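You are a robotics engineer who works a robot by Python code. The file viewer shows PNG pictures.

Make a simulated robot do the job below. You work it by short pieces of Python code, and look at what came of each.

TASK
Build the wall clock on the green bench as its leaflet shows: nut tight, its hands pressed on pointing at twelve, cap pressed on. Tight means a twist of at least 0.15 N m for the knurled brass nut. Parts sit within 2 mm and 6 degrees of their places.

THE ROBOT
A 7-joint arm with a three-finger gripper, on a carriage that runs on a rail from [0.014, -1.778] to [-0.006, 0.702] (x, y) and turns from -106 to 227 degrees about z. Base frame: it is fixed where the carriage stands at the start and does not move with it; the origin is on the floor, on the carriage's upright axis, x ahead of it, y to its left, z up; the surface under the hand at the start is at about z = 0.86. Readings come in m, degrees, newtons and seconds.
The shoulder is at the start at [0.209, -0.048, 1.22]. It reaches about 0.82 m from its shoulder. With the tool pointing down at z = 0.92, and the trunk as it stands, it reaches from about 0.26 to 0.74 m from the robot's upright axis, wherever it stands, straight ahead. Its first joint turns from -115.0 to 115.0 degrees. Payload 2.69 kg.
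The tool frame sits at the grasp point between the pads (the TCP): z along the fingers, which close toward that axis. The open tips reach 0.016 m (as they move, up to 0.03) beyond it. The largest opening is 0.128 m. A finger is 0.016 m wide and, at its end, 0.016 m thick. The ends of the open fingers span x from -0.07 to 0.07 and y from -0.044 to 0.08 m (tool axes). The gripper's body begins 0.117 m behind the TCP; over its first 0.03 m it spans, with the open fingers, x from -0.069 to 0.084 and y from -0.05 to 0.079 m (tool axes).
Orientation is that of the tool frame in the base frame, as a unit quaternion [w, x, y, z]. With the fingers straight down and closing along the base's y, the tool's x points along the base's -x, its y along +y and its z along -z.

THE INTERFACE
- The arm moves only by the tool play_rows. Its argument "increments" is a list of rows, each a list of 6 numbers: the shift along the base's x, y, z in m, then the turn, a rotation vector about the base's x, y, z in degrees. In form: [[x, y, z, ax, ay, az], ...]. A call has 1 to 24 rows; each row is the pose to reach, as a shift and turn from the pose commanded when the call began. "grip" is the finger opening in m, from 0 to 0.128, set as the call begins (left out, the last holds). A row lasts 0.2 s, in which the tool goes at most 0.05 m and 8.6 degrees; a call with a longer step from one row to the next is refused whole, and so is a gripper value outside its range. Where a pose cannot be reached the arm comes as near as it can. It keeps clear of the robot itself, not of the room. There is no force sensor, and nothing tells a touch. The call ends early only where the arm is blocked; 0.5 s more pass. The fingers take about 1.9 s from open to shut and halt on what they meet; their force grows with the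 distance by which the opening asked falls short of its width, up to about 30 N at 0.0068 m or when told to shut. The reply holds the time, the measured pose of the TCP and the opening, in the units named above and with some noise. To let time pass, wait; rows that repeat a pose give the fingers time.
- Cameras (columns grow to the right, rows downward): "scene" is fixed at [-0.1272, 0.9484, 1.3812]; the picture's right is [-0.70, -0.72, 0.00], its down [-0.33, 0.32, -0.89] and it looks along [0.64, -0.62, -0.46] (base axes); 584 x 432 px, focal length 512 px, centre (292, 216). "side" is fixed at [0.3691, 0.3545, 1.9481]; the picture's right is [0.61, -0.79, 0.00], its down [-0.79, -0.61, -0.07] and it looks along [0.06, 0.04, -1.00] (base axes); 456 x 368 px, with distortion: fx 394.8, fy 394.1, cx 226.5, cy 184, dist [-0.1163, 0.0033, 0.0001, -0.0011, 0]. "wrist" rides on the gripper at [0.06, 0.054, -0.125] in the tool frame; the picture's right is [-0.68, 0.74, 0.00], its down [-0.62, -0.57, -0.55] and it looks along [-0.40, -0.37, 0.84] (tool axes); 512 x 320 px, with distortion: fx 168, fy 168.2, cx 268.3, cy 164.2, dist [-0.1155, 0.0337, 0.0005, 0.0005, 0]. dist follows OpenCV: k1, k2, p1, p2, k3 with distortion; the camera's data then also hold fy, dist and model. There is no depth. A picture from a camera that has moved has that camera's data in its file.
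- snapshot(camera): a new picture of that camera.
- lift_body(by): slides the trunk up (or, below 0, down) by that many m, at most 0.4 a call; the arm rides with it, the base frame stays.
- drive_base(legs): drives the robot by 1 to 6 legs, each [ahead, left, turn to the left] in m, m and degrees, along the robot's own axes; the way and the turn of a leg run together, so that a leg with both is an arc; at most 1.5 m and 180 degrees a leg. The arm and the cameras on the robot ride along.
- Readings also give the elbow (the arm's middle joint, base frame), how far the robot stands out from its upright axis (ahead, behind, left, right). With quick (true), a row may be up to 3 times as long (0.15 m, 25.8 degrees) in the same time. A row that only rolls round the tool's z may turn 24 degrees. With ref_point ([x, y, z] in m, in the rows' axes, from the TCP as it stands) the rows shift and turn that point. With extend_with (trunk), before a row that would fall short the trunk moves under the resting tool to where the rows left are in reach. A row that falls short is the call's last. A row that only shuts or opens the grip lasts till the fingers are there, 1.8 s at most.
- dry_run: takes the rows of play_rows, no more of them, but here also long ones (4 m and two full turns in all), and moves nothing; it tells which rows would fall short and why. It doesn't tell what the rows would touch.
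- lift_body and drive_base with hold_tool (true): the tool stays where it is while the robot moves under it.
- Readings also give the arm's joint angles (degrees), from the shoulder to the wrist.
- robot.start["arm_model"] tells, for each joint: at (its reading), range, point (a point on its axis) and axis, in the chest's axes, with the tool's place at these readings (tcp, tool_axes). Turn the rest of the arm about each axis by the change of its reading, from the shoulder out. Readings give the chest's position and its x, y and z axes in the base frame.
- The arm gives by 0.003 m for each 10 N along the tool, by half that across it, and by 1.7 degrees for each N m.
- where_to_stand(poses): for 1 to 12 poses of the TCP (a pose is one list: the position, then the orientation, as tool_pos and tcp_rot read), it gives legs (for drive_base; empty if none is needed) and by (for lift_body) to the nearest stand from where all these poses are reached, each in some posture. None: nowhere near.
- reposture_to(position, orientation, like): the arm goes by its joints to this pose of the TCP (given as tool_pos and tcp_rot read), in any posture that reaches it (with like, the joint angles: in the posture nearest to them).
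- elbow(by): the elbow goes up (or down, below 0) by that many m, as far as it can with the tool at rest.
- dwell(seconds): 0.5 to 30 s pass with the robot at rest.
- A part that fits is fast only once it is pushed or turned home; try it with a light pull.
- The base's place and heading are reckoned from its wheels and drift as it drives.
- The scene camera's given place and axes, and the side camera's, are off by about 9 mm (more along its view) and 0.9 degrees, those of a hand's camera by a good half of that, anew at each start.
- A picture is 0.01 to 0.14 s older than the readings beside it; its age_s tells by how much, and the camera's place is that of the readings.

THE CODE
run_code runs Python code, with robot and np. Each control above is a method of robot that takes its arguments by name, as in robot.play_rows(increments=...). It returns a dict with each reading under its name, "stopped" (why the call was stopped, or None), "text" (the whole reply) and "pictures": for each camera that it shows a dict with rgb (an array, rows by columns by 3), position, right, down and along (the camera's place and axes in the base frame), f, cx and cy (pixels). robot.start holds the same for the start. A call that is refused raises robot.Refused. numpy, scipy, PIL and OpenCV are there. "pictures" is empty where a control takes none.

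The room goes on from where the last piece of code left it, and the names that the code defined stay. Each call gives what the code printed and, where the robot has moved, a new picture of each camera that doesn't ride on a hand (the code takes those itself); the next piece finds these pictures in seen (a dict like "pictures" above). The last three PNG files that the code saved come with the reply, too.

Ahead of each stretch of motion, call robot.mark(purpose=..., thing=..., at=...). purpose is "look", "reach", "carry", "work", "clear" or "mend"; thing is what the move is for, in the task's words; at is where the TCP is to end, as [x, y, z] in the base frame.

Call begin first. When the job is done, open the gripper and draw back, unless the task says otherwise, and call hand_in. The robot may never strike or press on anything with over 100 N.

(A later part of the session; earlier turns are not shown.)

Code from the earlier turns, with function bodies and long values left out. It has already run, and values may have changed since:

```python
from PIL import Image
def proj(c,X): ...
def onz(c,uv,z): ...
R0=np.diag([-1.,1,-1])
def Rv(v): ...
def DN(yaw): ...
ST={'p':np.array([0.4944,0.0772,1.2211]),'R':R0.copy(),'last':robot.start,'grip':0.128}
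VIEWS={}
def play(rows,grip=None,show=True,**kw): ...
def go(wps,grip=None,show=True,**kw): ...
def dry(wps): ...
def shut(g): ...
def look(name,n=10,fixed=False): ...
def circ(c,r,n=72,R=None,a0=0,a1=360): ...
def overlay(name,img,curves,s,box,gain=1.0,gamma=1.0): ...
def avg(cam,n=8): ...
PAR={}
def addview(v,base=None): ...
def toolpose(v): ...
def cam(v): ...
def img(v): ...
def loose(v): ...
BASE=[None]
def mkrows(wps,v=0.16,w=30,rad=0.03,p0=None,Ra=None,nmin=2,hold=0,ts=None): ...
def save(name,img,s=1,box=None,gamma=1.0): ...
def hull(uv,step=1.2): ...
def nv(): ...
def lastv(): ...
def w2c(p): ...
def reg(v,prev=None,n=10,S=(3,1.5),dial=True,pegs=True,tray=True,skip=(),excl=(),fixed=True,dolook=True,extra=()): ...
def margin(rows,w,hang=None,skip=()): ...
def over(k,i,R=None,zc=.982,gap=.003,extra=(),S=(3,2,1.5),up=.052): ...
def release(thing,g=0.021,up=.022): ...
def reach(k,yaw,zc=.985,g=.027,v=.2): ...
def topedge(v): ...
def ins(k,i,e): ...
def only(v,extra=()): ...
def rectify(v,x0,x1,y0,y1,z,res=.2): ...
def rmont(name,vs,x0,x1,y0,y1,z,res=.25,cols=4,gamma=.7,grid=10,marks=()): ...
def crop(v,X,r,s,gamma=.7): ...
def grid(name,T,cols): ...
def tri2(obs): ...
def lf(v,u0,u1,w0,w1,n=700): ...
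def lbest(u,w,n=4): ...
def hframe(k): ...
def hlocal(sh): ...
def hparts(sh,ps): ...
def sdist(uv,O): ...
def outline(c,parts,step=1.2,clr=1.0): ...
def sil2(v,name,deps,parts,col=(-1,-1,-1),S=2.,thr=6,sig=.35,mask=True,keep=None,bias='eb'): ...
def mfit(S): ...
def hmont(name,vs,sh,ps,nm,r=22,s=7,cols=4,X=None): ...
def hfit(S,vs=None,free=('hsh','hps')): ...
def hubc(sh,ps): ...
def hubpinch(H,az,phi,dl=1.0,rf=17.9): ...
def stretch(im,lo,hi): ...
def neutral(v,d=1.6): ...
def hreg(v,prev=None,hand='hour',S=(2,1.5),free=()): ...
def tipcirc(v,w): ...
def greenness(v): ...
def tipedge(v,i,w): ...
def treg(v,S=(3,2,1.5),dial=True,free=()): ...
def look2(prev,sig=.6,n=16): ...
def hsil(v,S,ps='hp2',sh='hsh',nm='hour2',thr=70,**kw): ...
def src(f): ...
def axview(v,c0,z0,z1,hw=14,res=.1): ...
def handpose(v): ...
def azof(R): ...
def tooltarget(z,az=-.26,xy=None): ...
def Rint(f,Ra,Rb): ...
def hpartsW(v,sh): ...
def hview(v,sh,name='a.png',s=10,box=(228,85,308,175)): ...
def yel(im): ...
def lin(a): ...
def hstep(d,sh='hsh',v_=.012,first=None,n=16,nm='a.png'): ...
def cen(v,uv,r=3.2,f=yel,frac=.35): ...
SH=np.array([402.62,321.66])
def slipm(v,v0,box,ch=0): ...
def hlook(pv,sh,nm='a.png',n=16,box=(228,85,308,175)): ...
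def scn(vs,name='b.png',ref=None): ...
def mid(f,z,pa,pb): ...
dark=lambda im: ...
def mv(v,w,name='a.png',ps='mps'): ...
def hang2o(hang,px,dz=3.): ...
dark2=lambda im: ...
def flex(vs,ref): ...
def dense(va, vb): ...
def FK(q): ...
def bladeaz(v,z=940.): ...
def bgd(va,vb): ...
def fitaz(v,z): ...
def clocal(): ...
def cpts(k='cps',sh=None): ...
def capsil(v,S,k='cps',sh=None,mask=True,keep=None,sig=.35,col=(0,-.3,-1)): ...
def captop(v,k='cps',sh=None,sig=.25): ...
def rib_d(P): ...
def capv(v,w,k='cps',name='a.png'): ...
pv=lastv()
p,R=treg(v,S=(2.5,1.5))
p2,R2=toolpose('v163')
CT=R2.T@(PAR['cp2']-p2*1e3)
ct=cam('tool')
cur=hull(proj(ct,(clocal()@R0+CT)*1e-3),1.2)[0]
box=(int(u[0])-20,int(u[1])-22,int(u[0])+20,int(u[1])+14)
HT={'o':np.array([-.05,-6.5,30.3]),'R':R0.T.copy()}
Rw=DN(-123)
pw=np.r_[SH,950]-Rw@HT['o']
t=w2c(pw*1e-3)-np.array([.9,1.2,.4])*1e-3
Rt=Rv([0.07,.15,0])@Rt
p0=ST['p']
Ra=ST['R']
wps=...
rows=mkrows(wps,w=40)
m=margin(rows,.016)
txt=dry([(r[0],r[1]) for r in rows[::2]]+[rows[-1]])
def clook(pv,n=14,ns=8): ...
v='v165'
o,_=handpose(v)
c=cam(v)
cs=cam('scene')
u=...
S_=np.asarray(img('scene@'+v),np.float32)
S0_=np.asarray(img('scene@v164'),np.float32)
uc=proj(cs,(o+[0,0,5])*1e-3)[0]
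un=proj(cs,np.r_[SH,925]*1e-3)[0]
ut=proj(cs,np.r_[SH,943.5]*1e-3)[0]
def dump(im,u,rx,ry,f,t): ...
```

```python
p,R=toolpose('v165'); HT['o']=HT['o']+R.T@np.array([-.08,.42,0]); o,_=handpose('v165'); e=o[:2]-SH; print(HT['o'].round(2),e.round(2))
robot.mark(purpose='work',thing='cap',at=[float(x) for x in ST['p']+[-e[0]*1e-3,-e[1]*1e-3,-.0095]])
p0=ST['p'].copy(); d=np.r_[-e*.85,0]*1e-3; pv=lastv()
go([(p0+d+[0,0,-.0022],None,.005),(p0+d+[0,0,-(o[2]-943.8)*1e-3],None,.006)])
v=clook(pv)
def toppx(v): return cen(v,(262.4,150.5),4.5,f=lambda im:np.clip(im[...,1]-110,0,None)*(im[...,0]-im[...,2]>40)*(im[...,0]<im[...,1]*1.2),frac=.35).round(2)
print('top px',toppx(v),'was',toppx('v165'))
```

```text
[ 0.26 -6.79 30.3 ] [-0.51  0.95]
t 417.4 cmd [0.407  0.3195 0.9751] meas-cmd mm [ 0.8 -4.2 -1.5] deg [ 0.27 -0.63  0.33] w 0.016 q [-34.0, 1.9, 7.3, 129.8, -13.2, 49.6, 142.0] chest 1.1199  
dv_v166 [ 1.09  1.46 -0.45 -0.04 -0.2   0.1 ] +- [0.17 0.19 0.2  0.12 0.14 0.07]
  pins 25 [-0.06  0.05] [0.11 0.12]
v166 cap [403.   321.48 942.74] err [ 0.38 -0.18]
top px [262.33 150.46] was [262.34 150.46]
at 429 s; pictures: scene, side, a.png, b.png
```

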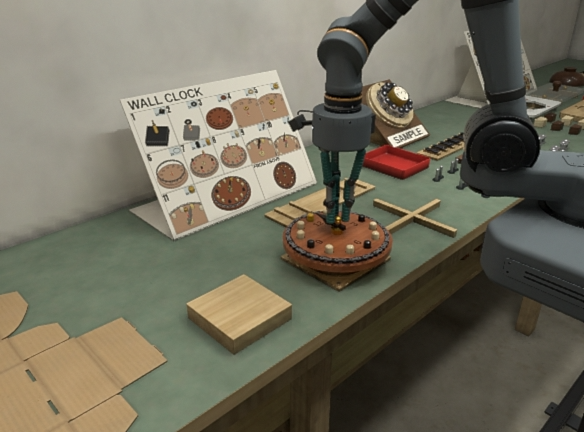

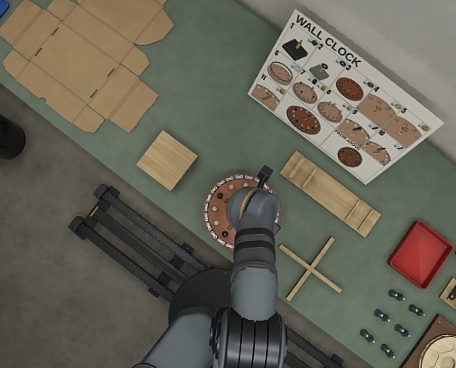

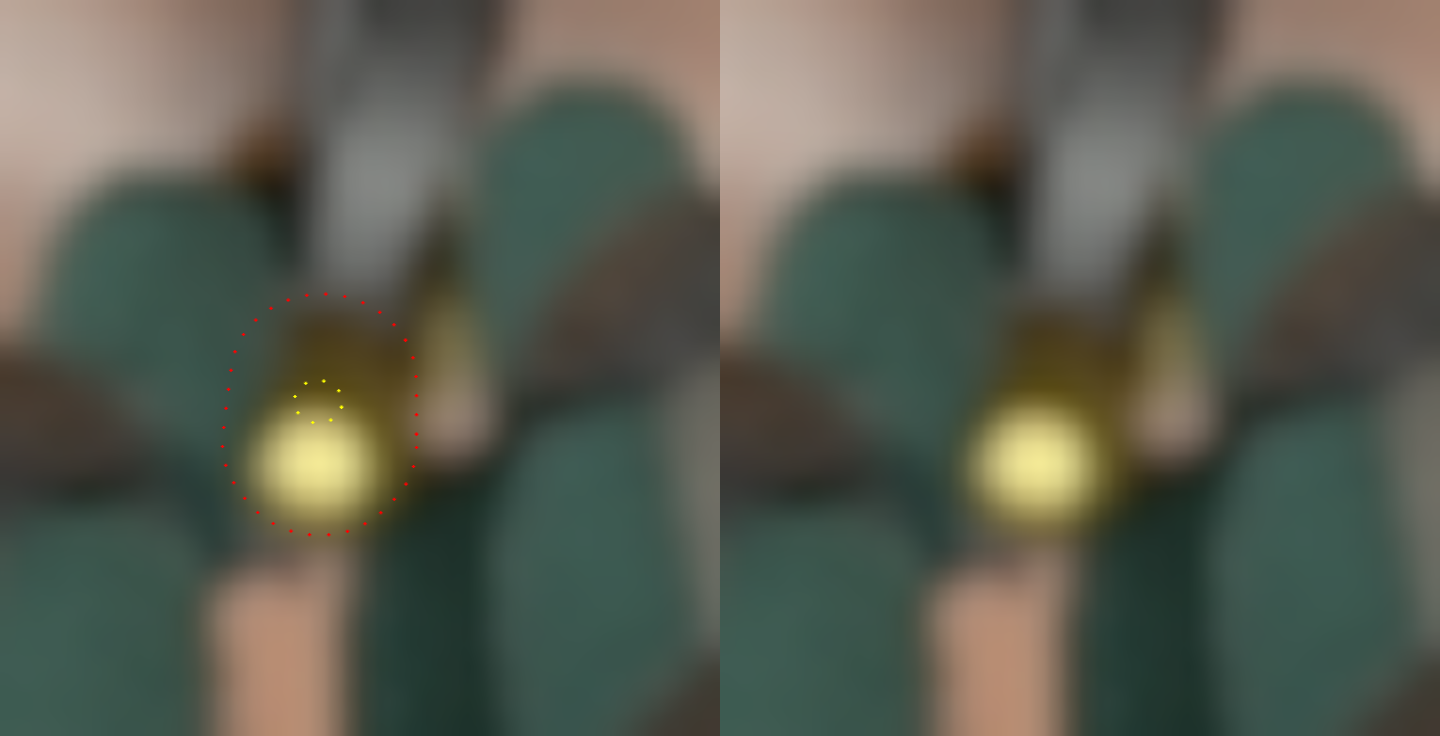

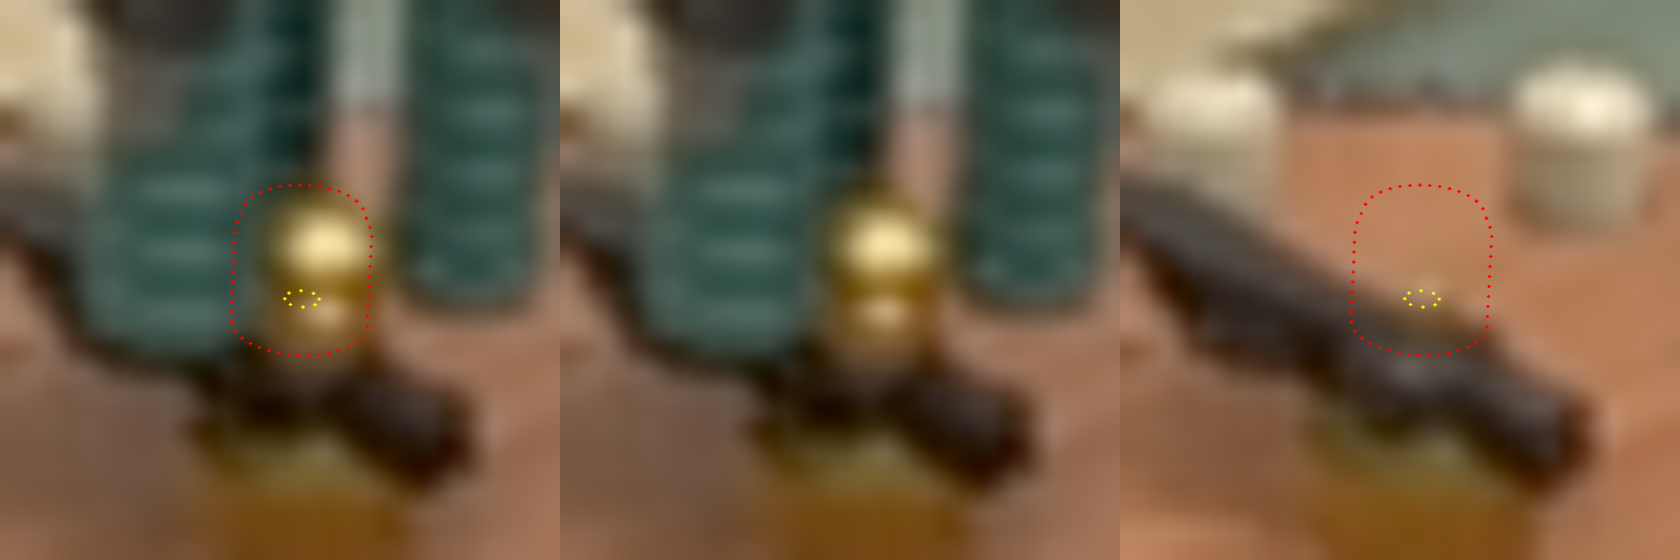

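```python
p0=ST['p'].copy(); pv=lastv(); go([(p0+[-.0002,.0001,-.0054],None,.006)],hold=1)
v=clook(pv); print('top px',toppx(v),'was',toppx('v165'))
```

```text
t 432.2 cmd [0.4068 0.3196 0.9697] meas-cmd mm [ 0.5 -3.6  1.2] deg [ 0.27 -0.63  0.39] w 0.016 q [-34.0, 2.0, 7.7, 129.9, -12.9, 49.0, 142.0] chest 1.1195  
dv_v167 [ 1.44  1.54  2.92  0.03 -0.3   0.05] +- [0.16 0.18 0.19 0.12 0.14 0.06]
  pins 27 [-0.07  0.13] [0.12 0.14]
v167 cap [403.21 321.71 940.71] err [0.59 0.05]
top px [262.34 150.46] was [262.34 150.46]
at 444 s; pictures: scene, side, a.png, b.png
```

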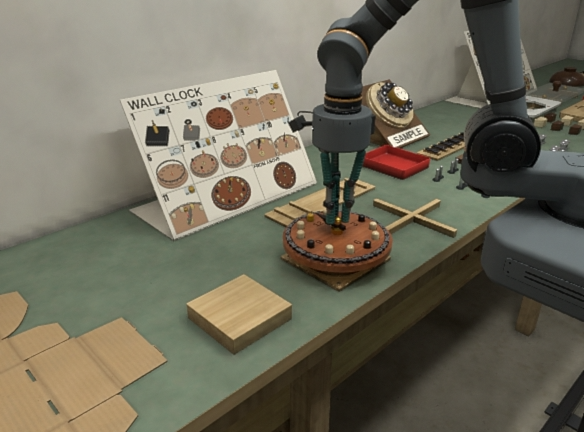

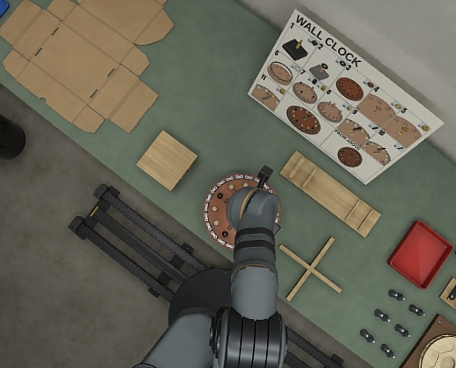

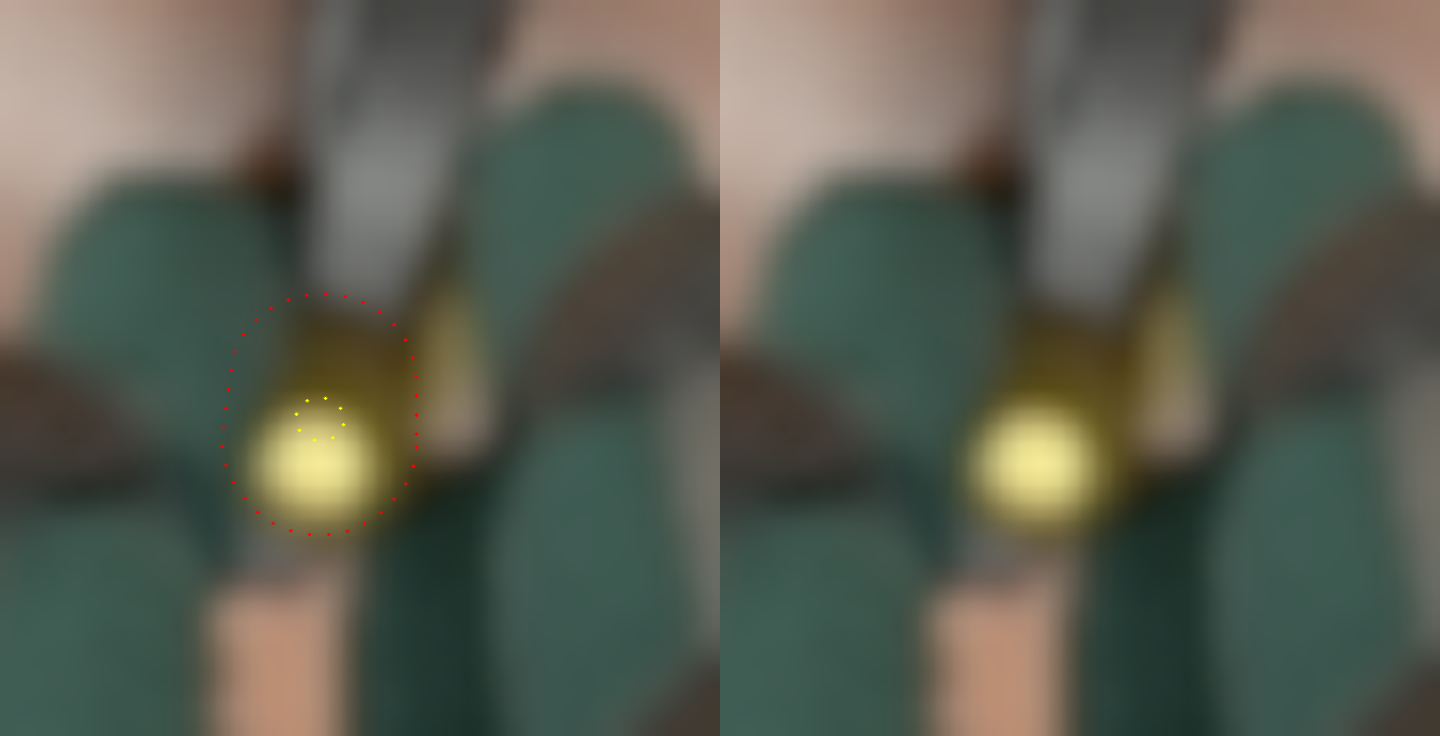

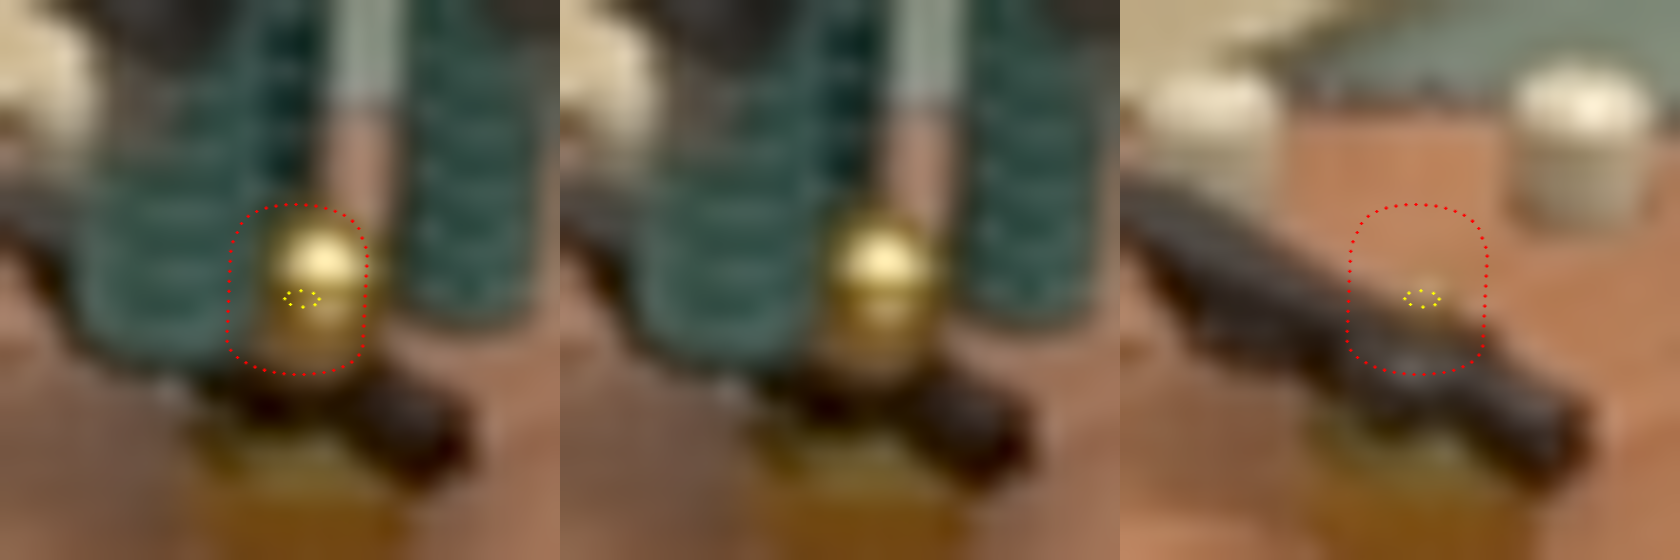

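```python
p0=ST['p'].copy(); pv=lastv(); go([(p0+[.0003,.0001,-.002],None,.004)],hold=1)
v=clook(pv); print('top px',toppx(v),'was',toppx('v165'),dense(pv,v))
def scn2(vs,name='c.png'):
    u=proj(cam('scene'),[.4026,.3216,.942])[0]; box=(int(u[0])-26,int(u[1])-15,int(u[0])+16,int(u[1])+13)
    T=[overlay(None,img('scene@'+w_),[],12,box,gamma=.7) for w_ in vs]
    D=[overlay(None,np.clip(128+4*(np.asarray(img('scene@'+vs[-1]),np.float32)-np.asarray(img('scene@'+a),np.float32)),0,255),[],12,box) for a in vs]
    grid(name,T+D,len(vs))
scn2(['v166',pv,v])
```

```text
t 446.6 cmd [0.4071 0.3197 0.9677] meas-cmd mm [ 0.2 -3.7  3.2] deg [ 0.27 -0.63  0.39] w 0.016 q [-33.9, 2.0, 7.8, 129.9, -12.8, 48.9, 142.0] chest 1.1195  
dv_v168 [ 1.14  1.43  4.65  0.08 -0.32  0.07] +- [0.16 0.18 0.19 0.12 0.14 0.07]
  pins 27 [-0.07  0.18] [0.17 0.16]
v168 cap [403.22 321.72 940.44] err [0.6  0.06]
top px [262.34 150.48] was [262.34 150.46] (array([ 0.  , -0.  , -0.01]), array([0.07, 0.01, 0.  ]))
at 458 s; pictures: scene, side, a.png, b.png, c.png
```

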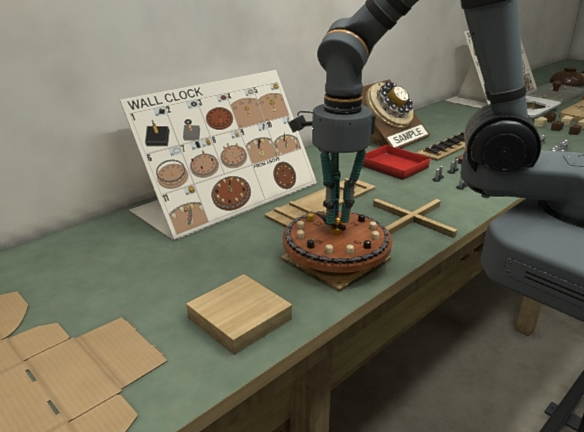

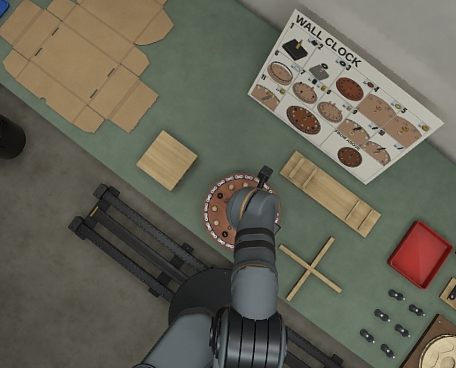

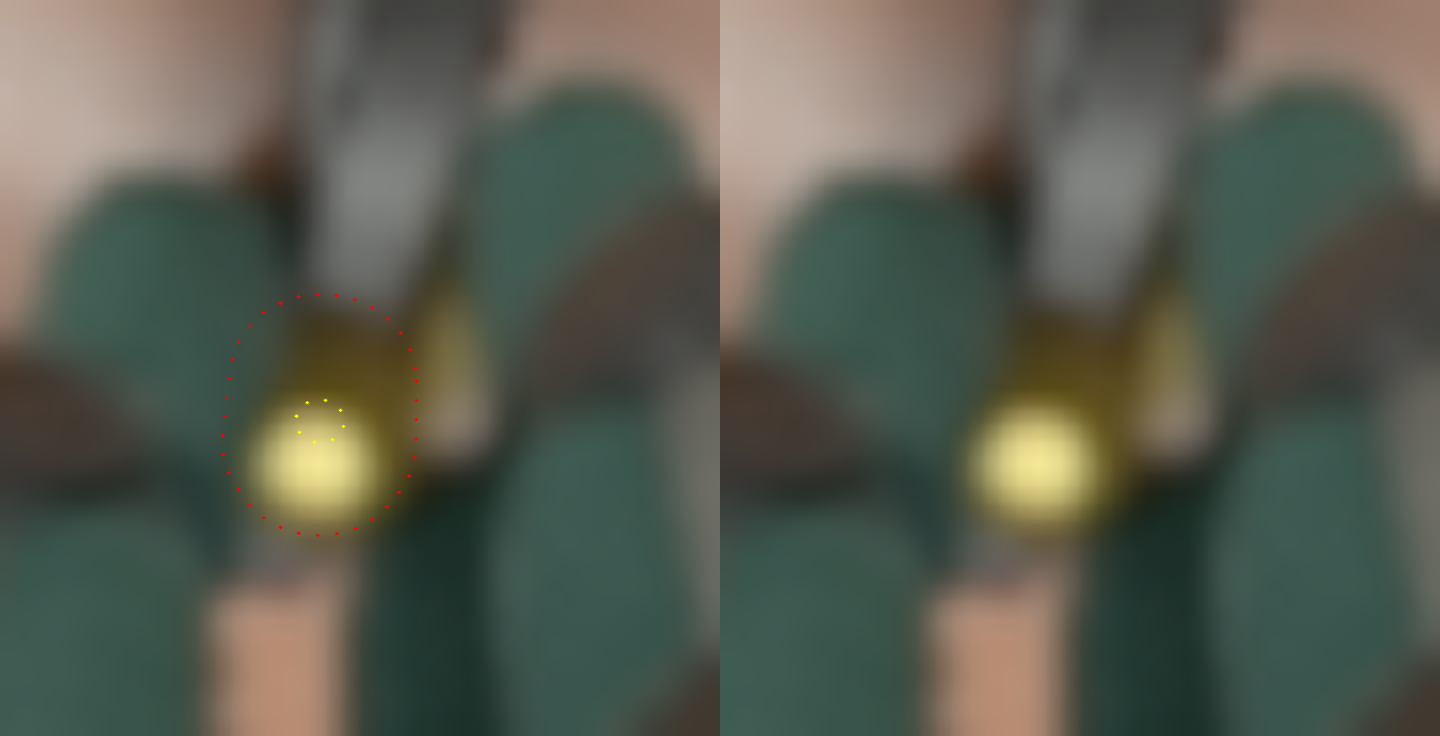

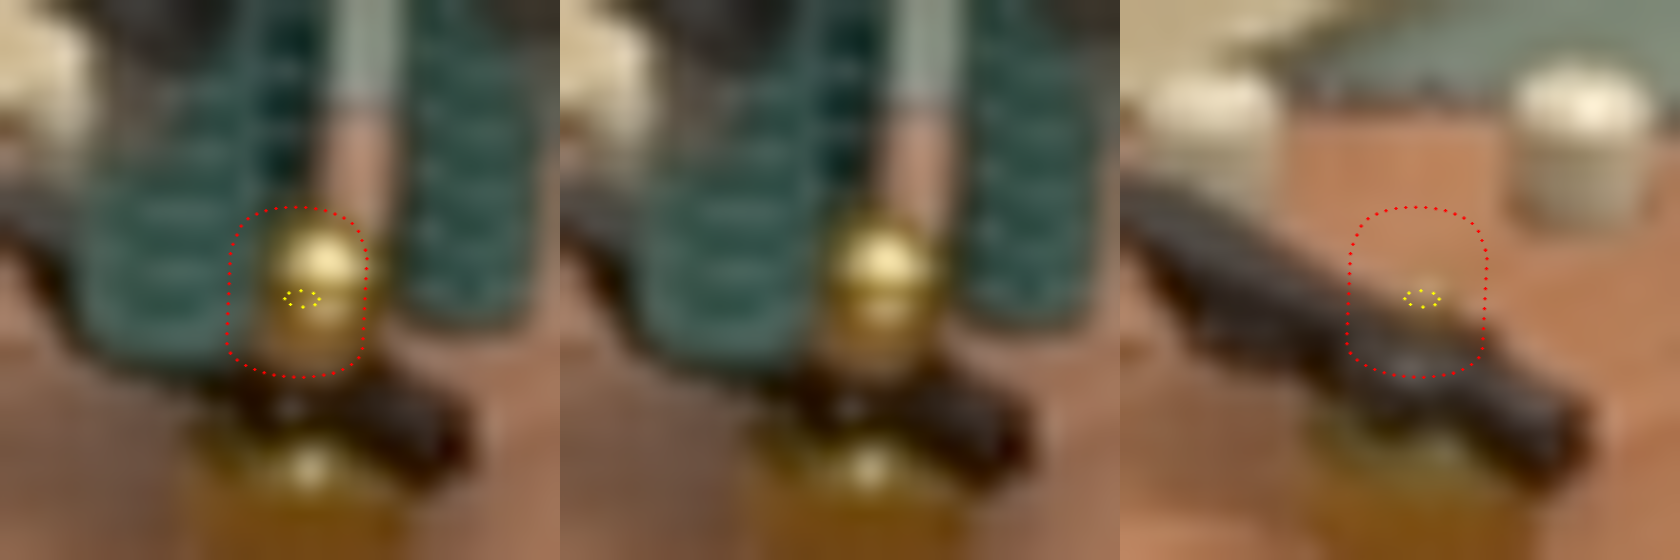

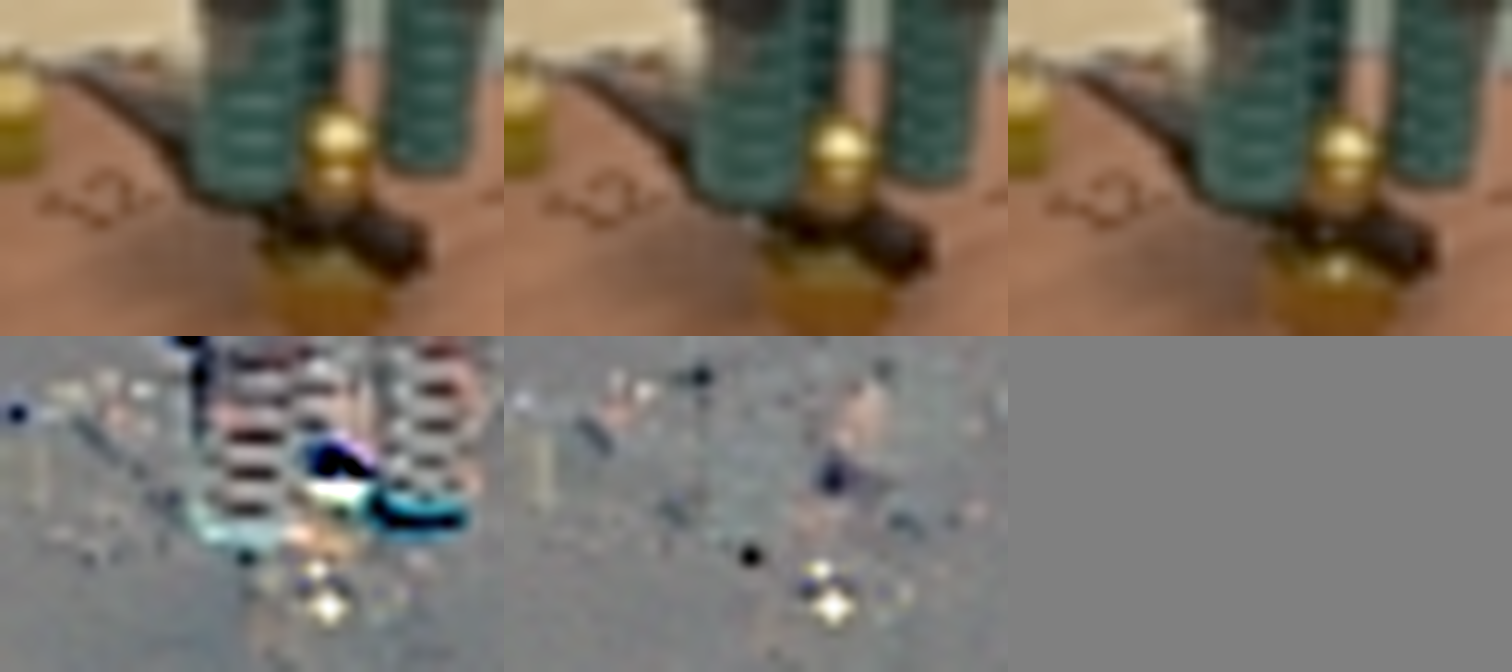

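```python
pv=lastv(); go([(ST['p']+[0,0,.0035],None,.007)])
p0=ST['p'].copy(); play([(p0,ST['R'])]*3+mkrows([(p0+[0,0,.0024],None,.005)]),grip=.0160)
v=clook(pv,n=20); print('top px',toppx(v),'was',toppx(pv),'rise',dense(pv,v)); scn2(['v167',pv,v])
```

```text
t 460.8 cmd [0.4071 0.3197 0.9712] meas-cmd mm [ 0.2 -3.5 -0.3] deg [ 0.27 -0.63  0.39] w 0.016 q [-34.0, 2.0, 7.7, 129.9, -12.9, 49.1, 141.9] chest 1.1193  
t 462.9 cmd [0.4071 0.3197 0.9736] meas-cmd mm [ 1.8 -4.7 -0.7] deg [ 0.37 -0.58  0.39] w 0.017 q [-33.9, 2.0, 7.4, 130.0, -12.9, 49.3, 141.8] chest 1.1201  
dv_v169 [ 1.06  1.6  -0.36 -0.04 -0.25  0.07] +- [0.16 0.18 0.19 0.12 0.14 0.06]
  pins 27 [-0.07  0.06] [0.12 0.11]
v169 cap [403.1  321.83 941.33] err [0.48 0.17]
top px [262.36 150.28] was [262.34 150.48] rise (array([-0.06,  0.09,  0.34]), array([-0.07,  0.12, -0.  ]))
at 463 s; pictures: scene, side, a.png, b.png, c.png
```

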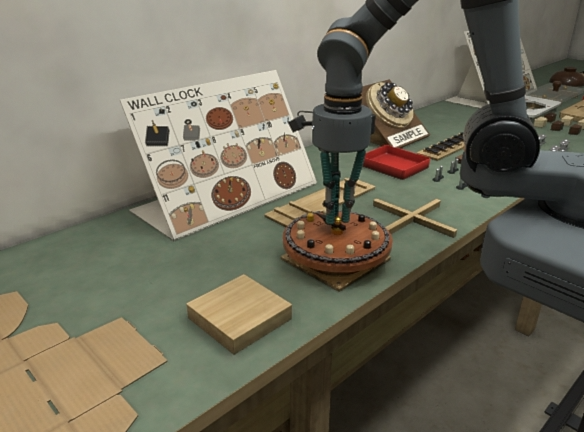

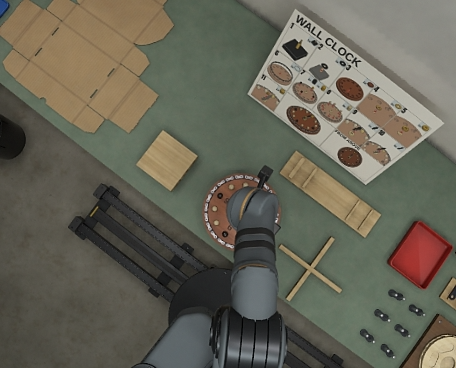

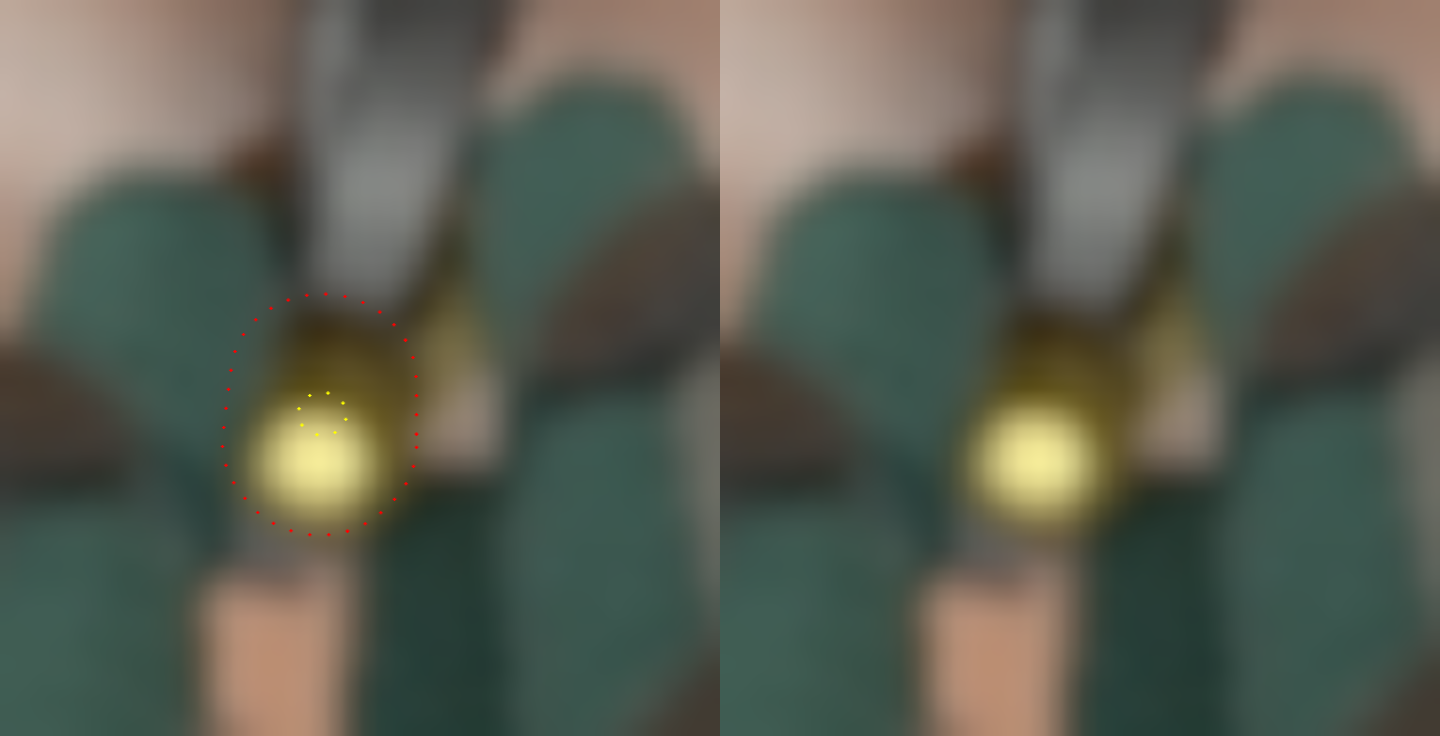

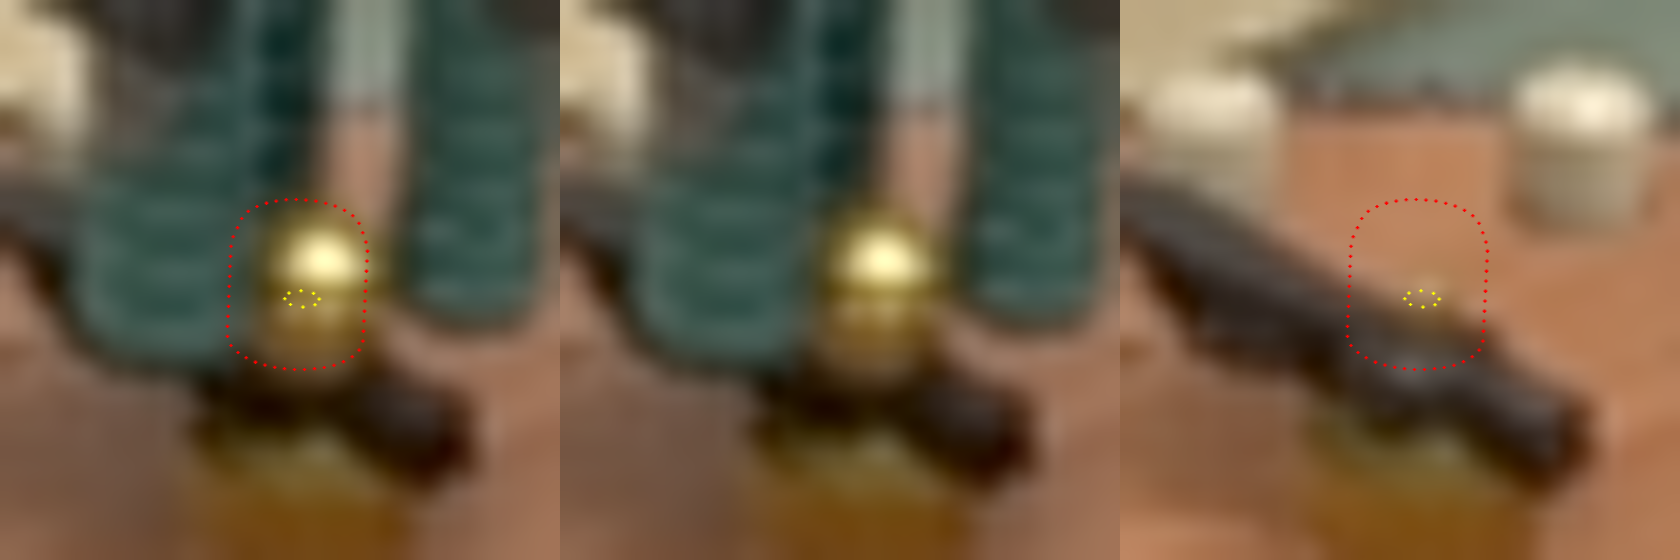

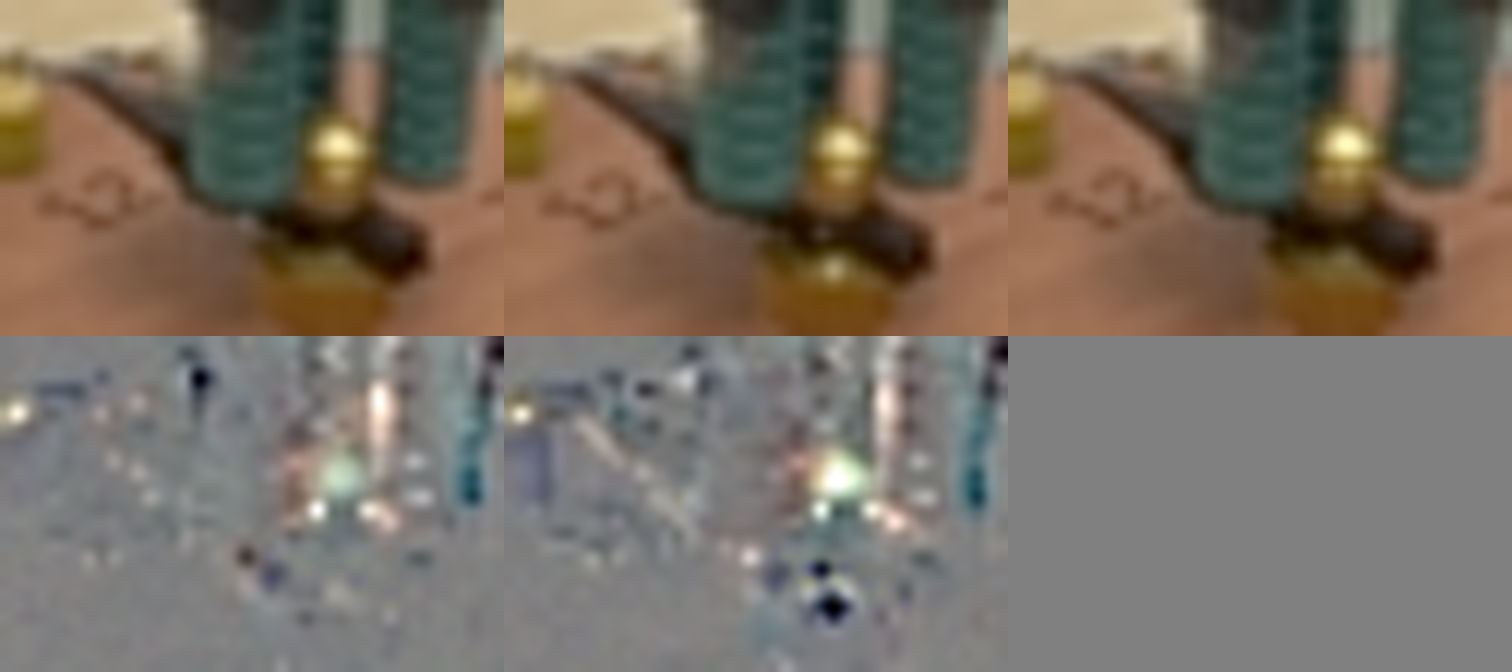

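```python
robot.mark(purpose='clear',thing='cap',at=[float(x) for x in ST['p']+[0,0,.04]])
pv=lastv(); shut(.028)
v=clook(pv,n=20); print('spring-back',round(handpose(v)[0][2]-handpose(pv)[0][2],2),dense(pv,v))
for w_ in ('v167','v168',pv,v): print(w_,'cap top on axis plane',(onz(cam(w_),toppx(w_),.9528)*1e3).round(2))
scn2(['v168',pv,v])
```

```text
t 463.7 cmd [0.4071 0.3197 0.9736] meas-cmd mm [ 1.8 -4.7 -0.5] deg [ 0.37 -0.58  0.39] w 0.0281 q [-33.9, 2.0, 7.4, 129.9, -12.9, 49.3, 141.8] chest 1.1201  
dv_v170 [ 1.15  1.51 -0.02 -0.02 -0.25  0.1 ] +- [0.16 0.19 0.2  0.13 0.14 0.07]
  pins 25 [-0.08  0.07] [0.12 0.12]
v170 cap [403.19 321.75 941.67] err [0.57 0.09]
spring-back 0.34 (array([ 0.09, -0.08,  0.33]), array([0.05, 0.01, 0.02]))
v167 cap top on axis plane [403.25 321.75 952.8 ]
v168 cap top on axis plane [403.37 321.77 952.8 ]
v169 cap top on axis plane [403.03 321.85 952.8 ]
v170 cap top on axis plane [403.05 321.86 952.8 ]
at 464 s; pictures: scene, side, a.png, b.png, c.png
```

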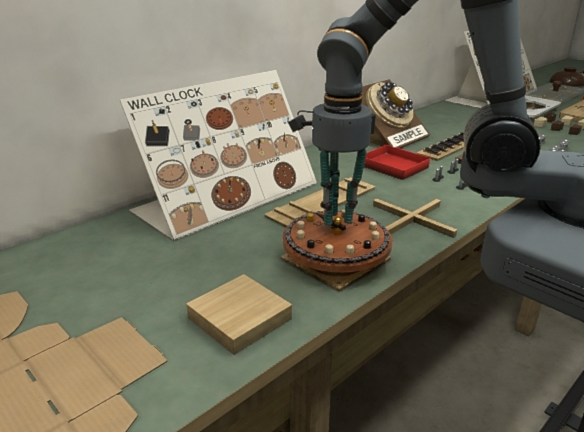

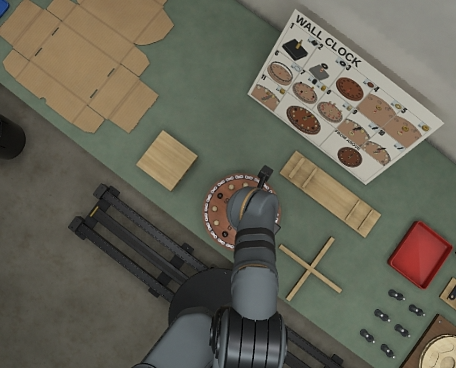

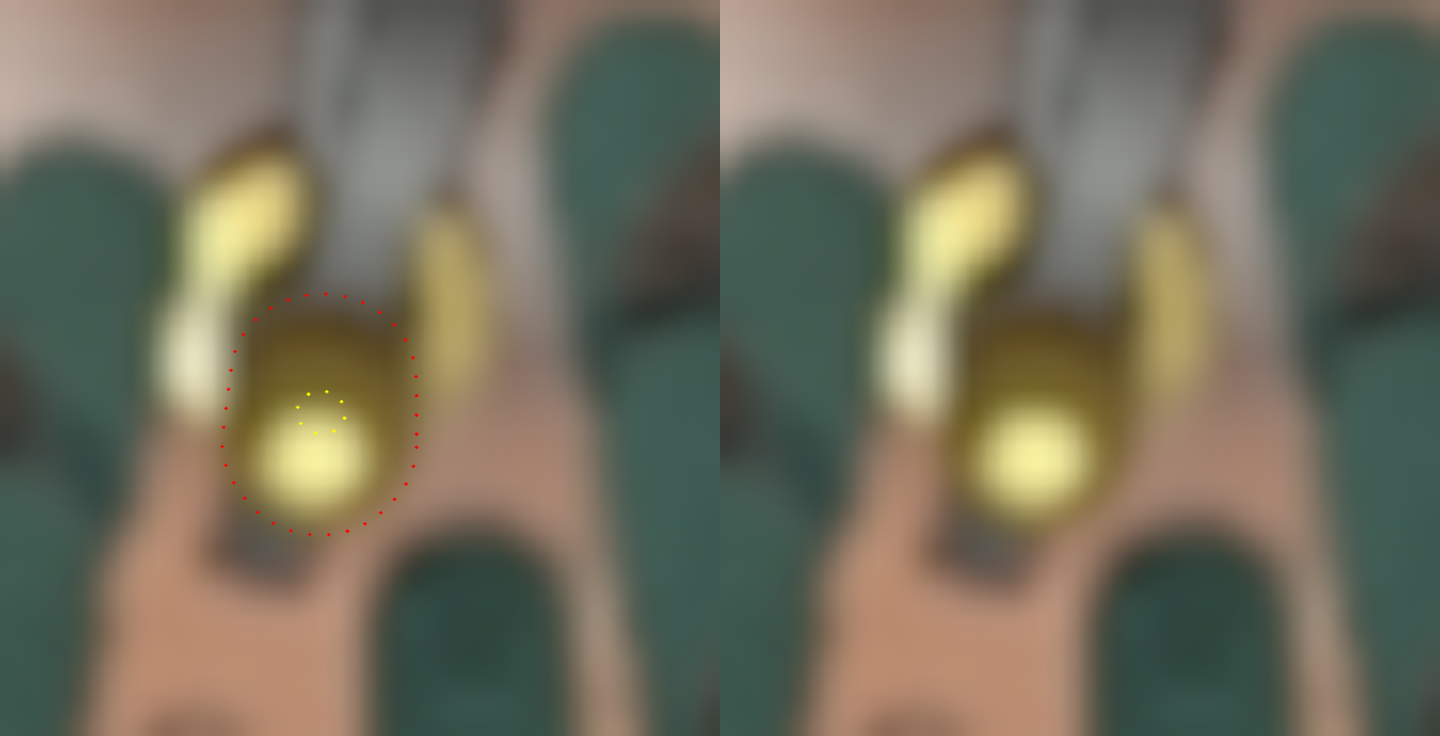

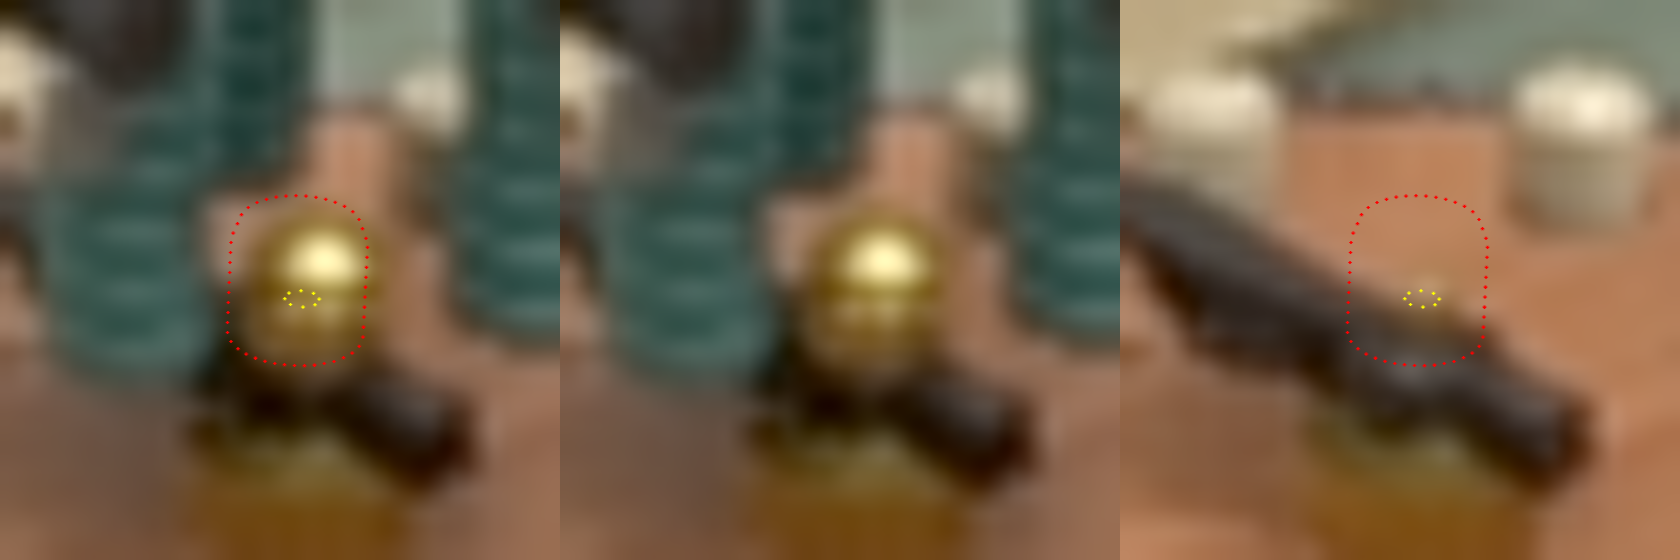

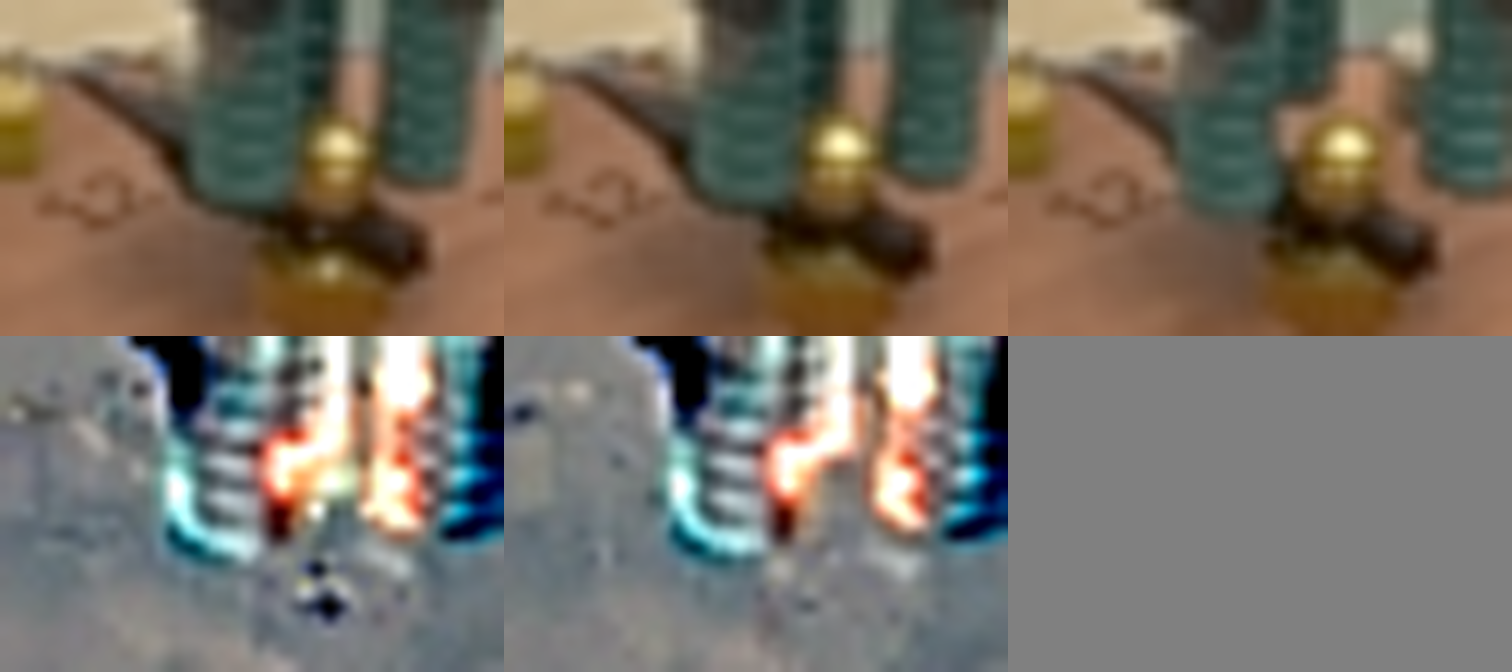

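```python
p0=ST['p'].copy(); tE=p0+[0,0,.11]
rows=mkrows([(p0+[0,0,.02],None,.06),(tE,None,.14)])
txt=dry([(r[0],r[1]) for r in rows]); print(txt); assert 'every row' in txt
robot.mark(purpose='clear',thing='cap',at=[float(x) for x in tE])
play(rows,grip=.08)
v=nv(); look(v,24,fixed=True); VIEWS[v]['scene']=avg('scene',16); addview(v,BASE[0]); loose(v)
reg(v,prev='v170',S=(3,2,1.5),pegs=False,tray=True,dolook=False)
c=cam(v); u=proj(c,[.4026,.3216,.92])[0]
rmont('a.png',[v],285,520,205,440,932,res=.25,cols=1,grid=0)
u=proj(cam('scene'),[.4026,.3216,.92])[0]; save('b.png',img('scene@'+v),9,(u[0]-72,u[1]-50,u[0]+72,u[1]+55),gamma=.75)
save('c.png',img(v),2.5,gamma=.8)
```

```text
every row is in reach
t 465.5 cmd [0.4071 0.3197 1.0836] meas-cmd mm [-0.4 -3.3 -2. ] deg [ 0.37 -0.58  0.39] w 0.0794 q [-30.9, -3.0, -2.3, 112.1, -23.8, 82.8, 132.9] chest 1.1202  
dv_v171 [ 0.49  2.38  0.49  0.01 -0.26  0.01] +- [0.37 0.33 0.36 0.08 0.1  0.03]
  pins 5 [-0.17 -0.03] [0.06 0.09]
at 466 s; pictures: scene, side, a.png, b.png, c.png
```

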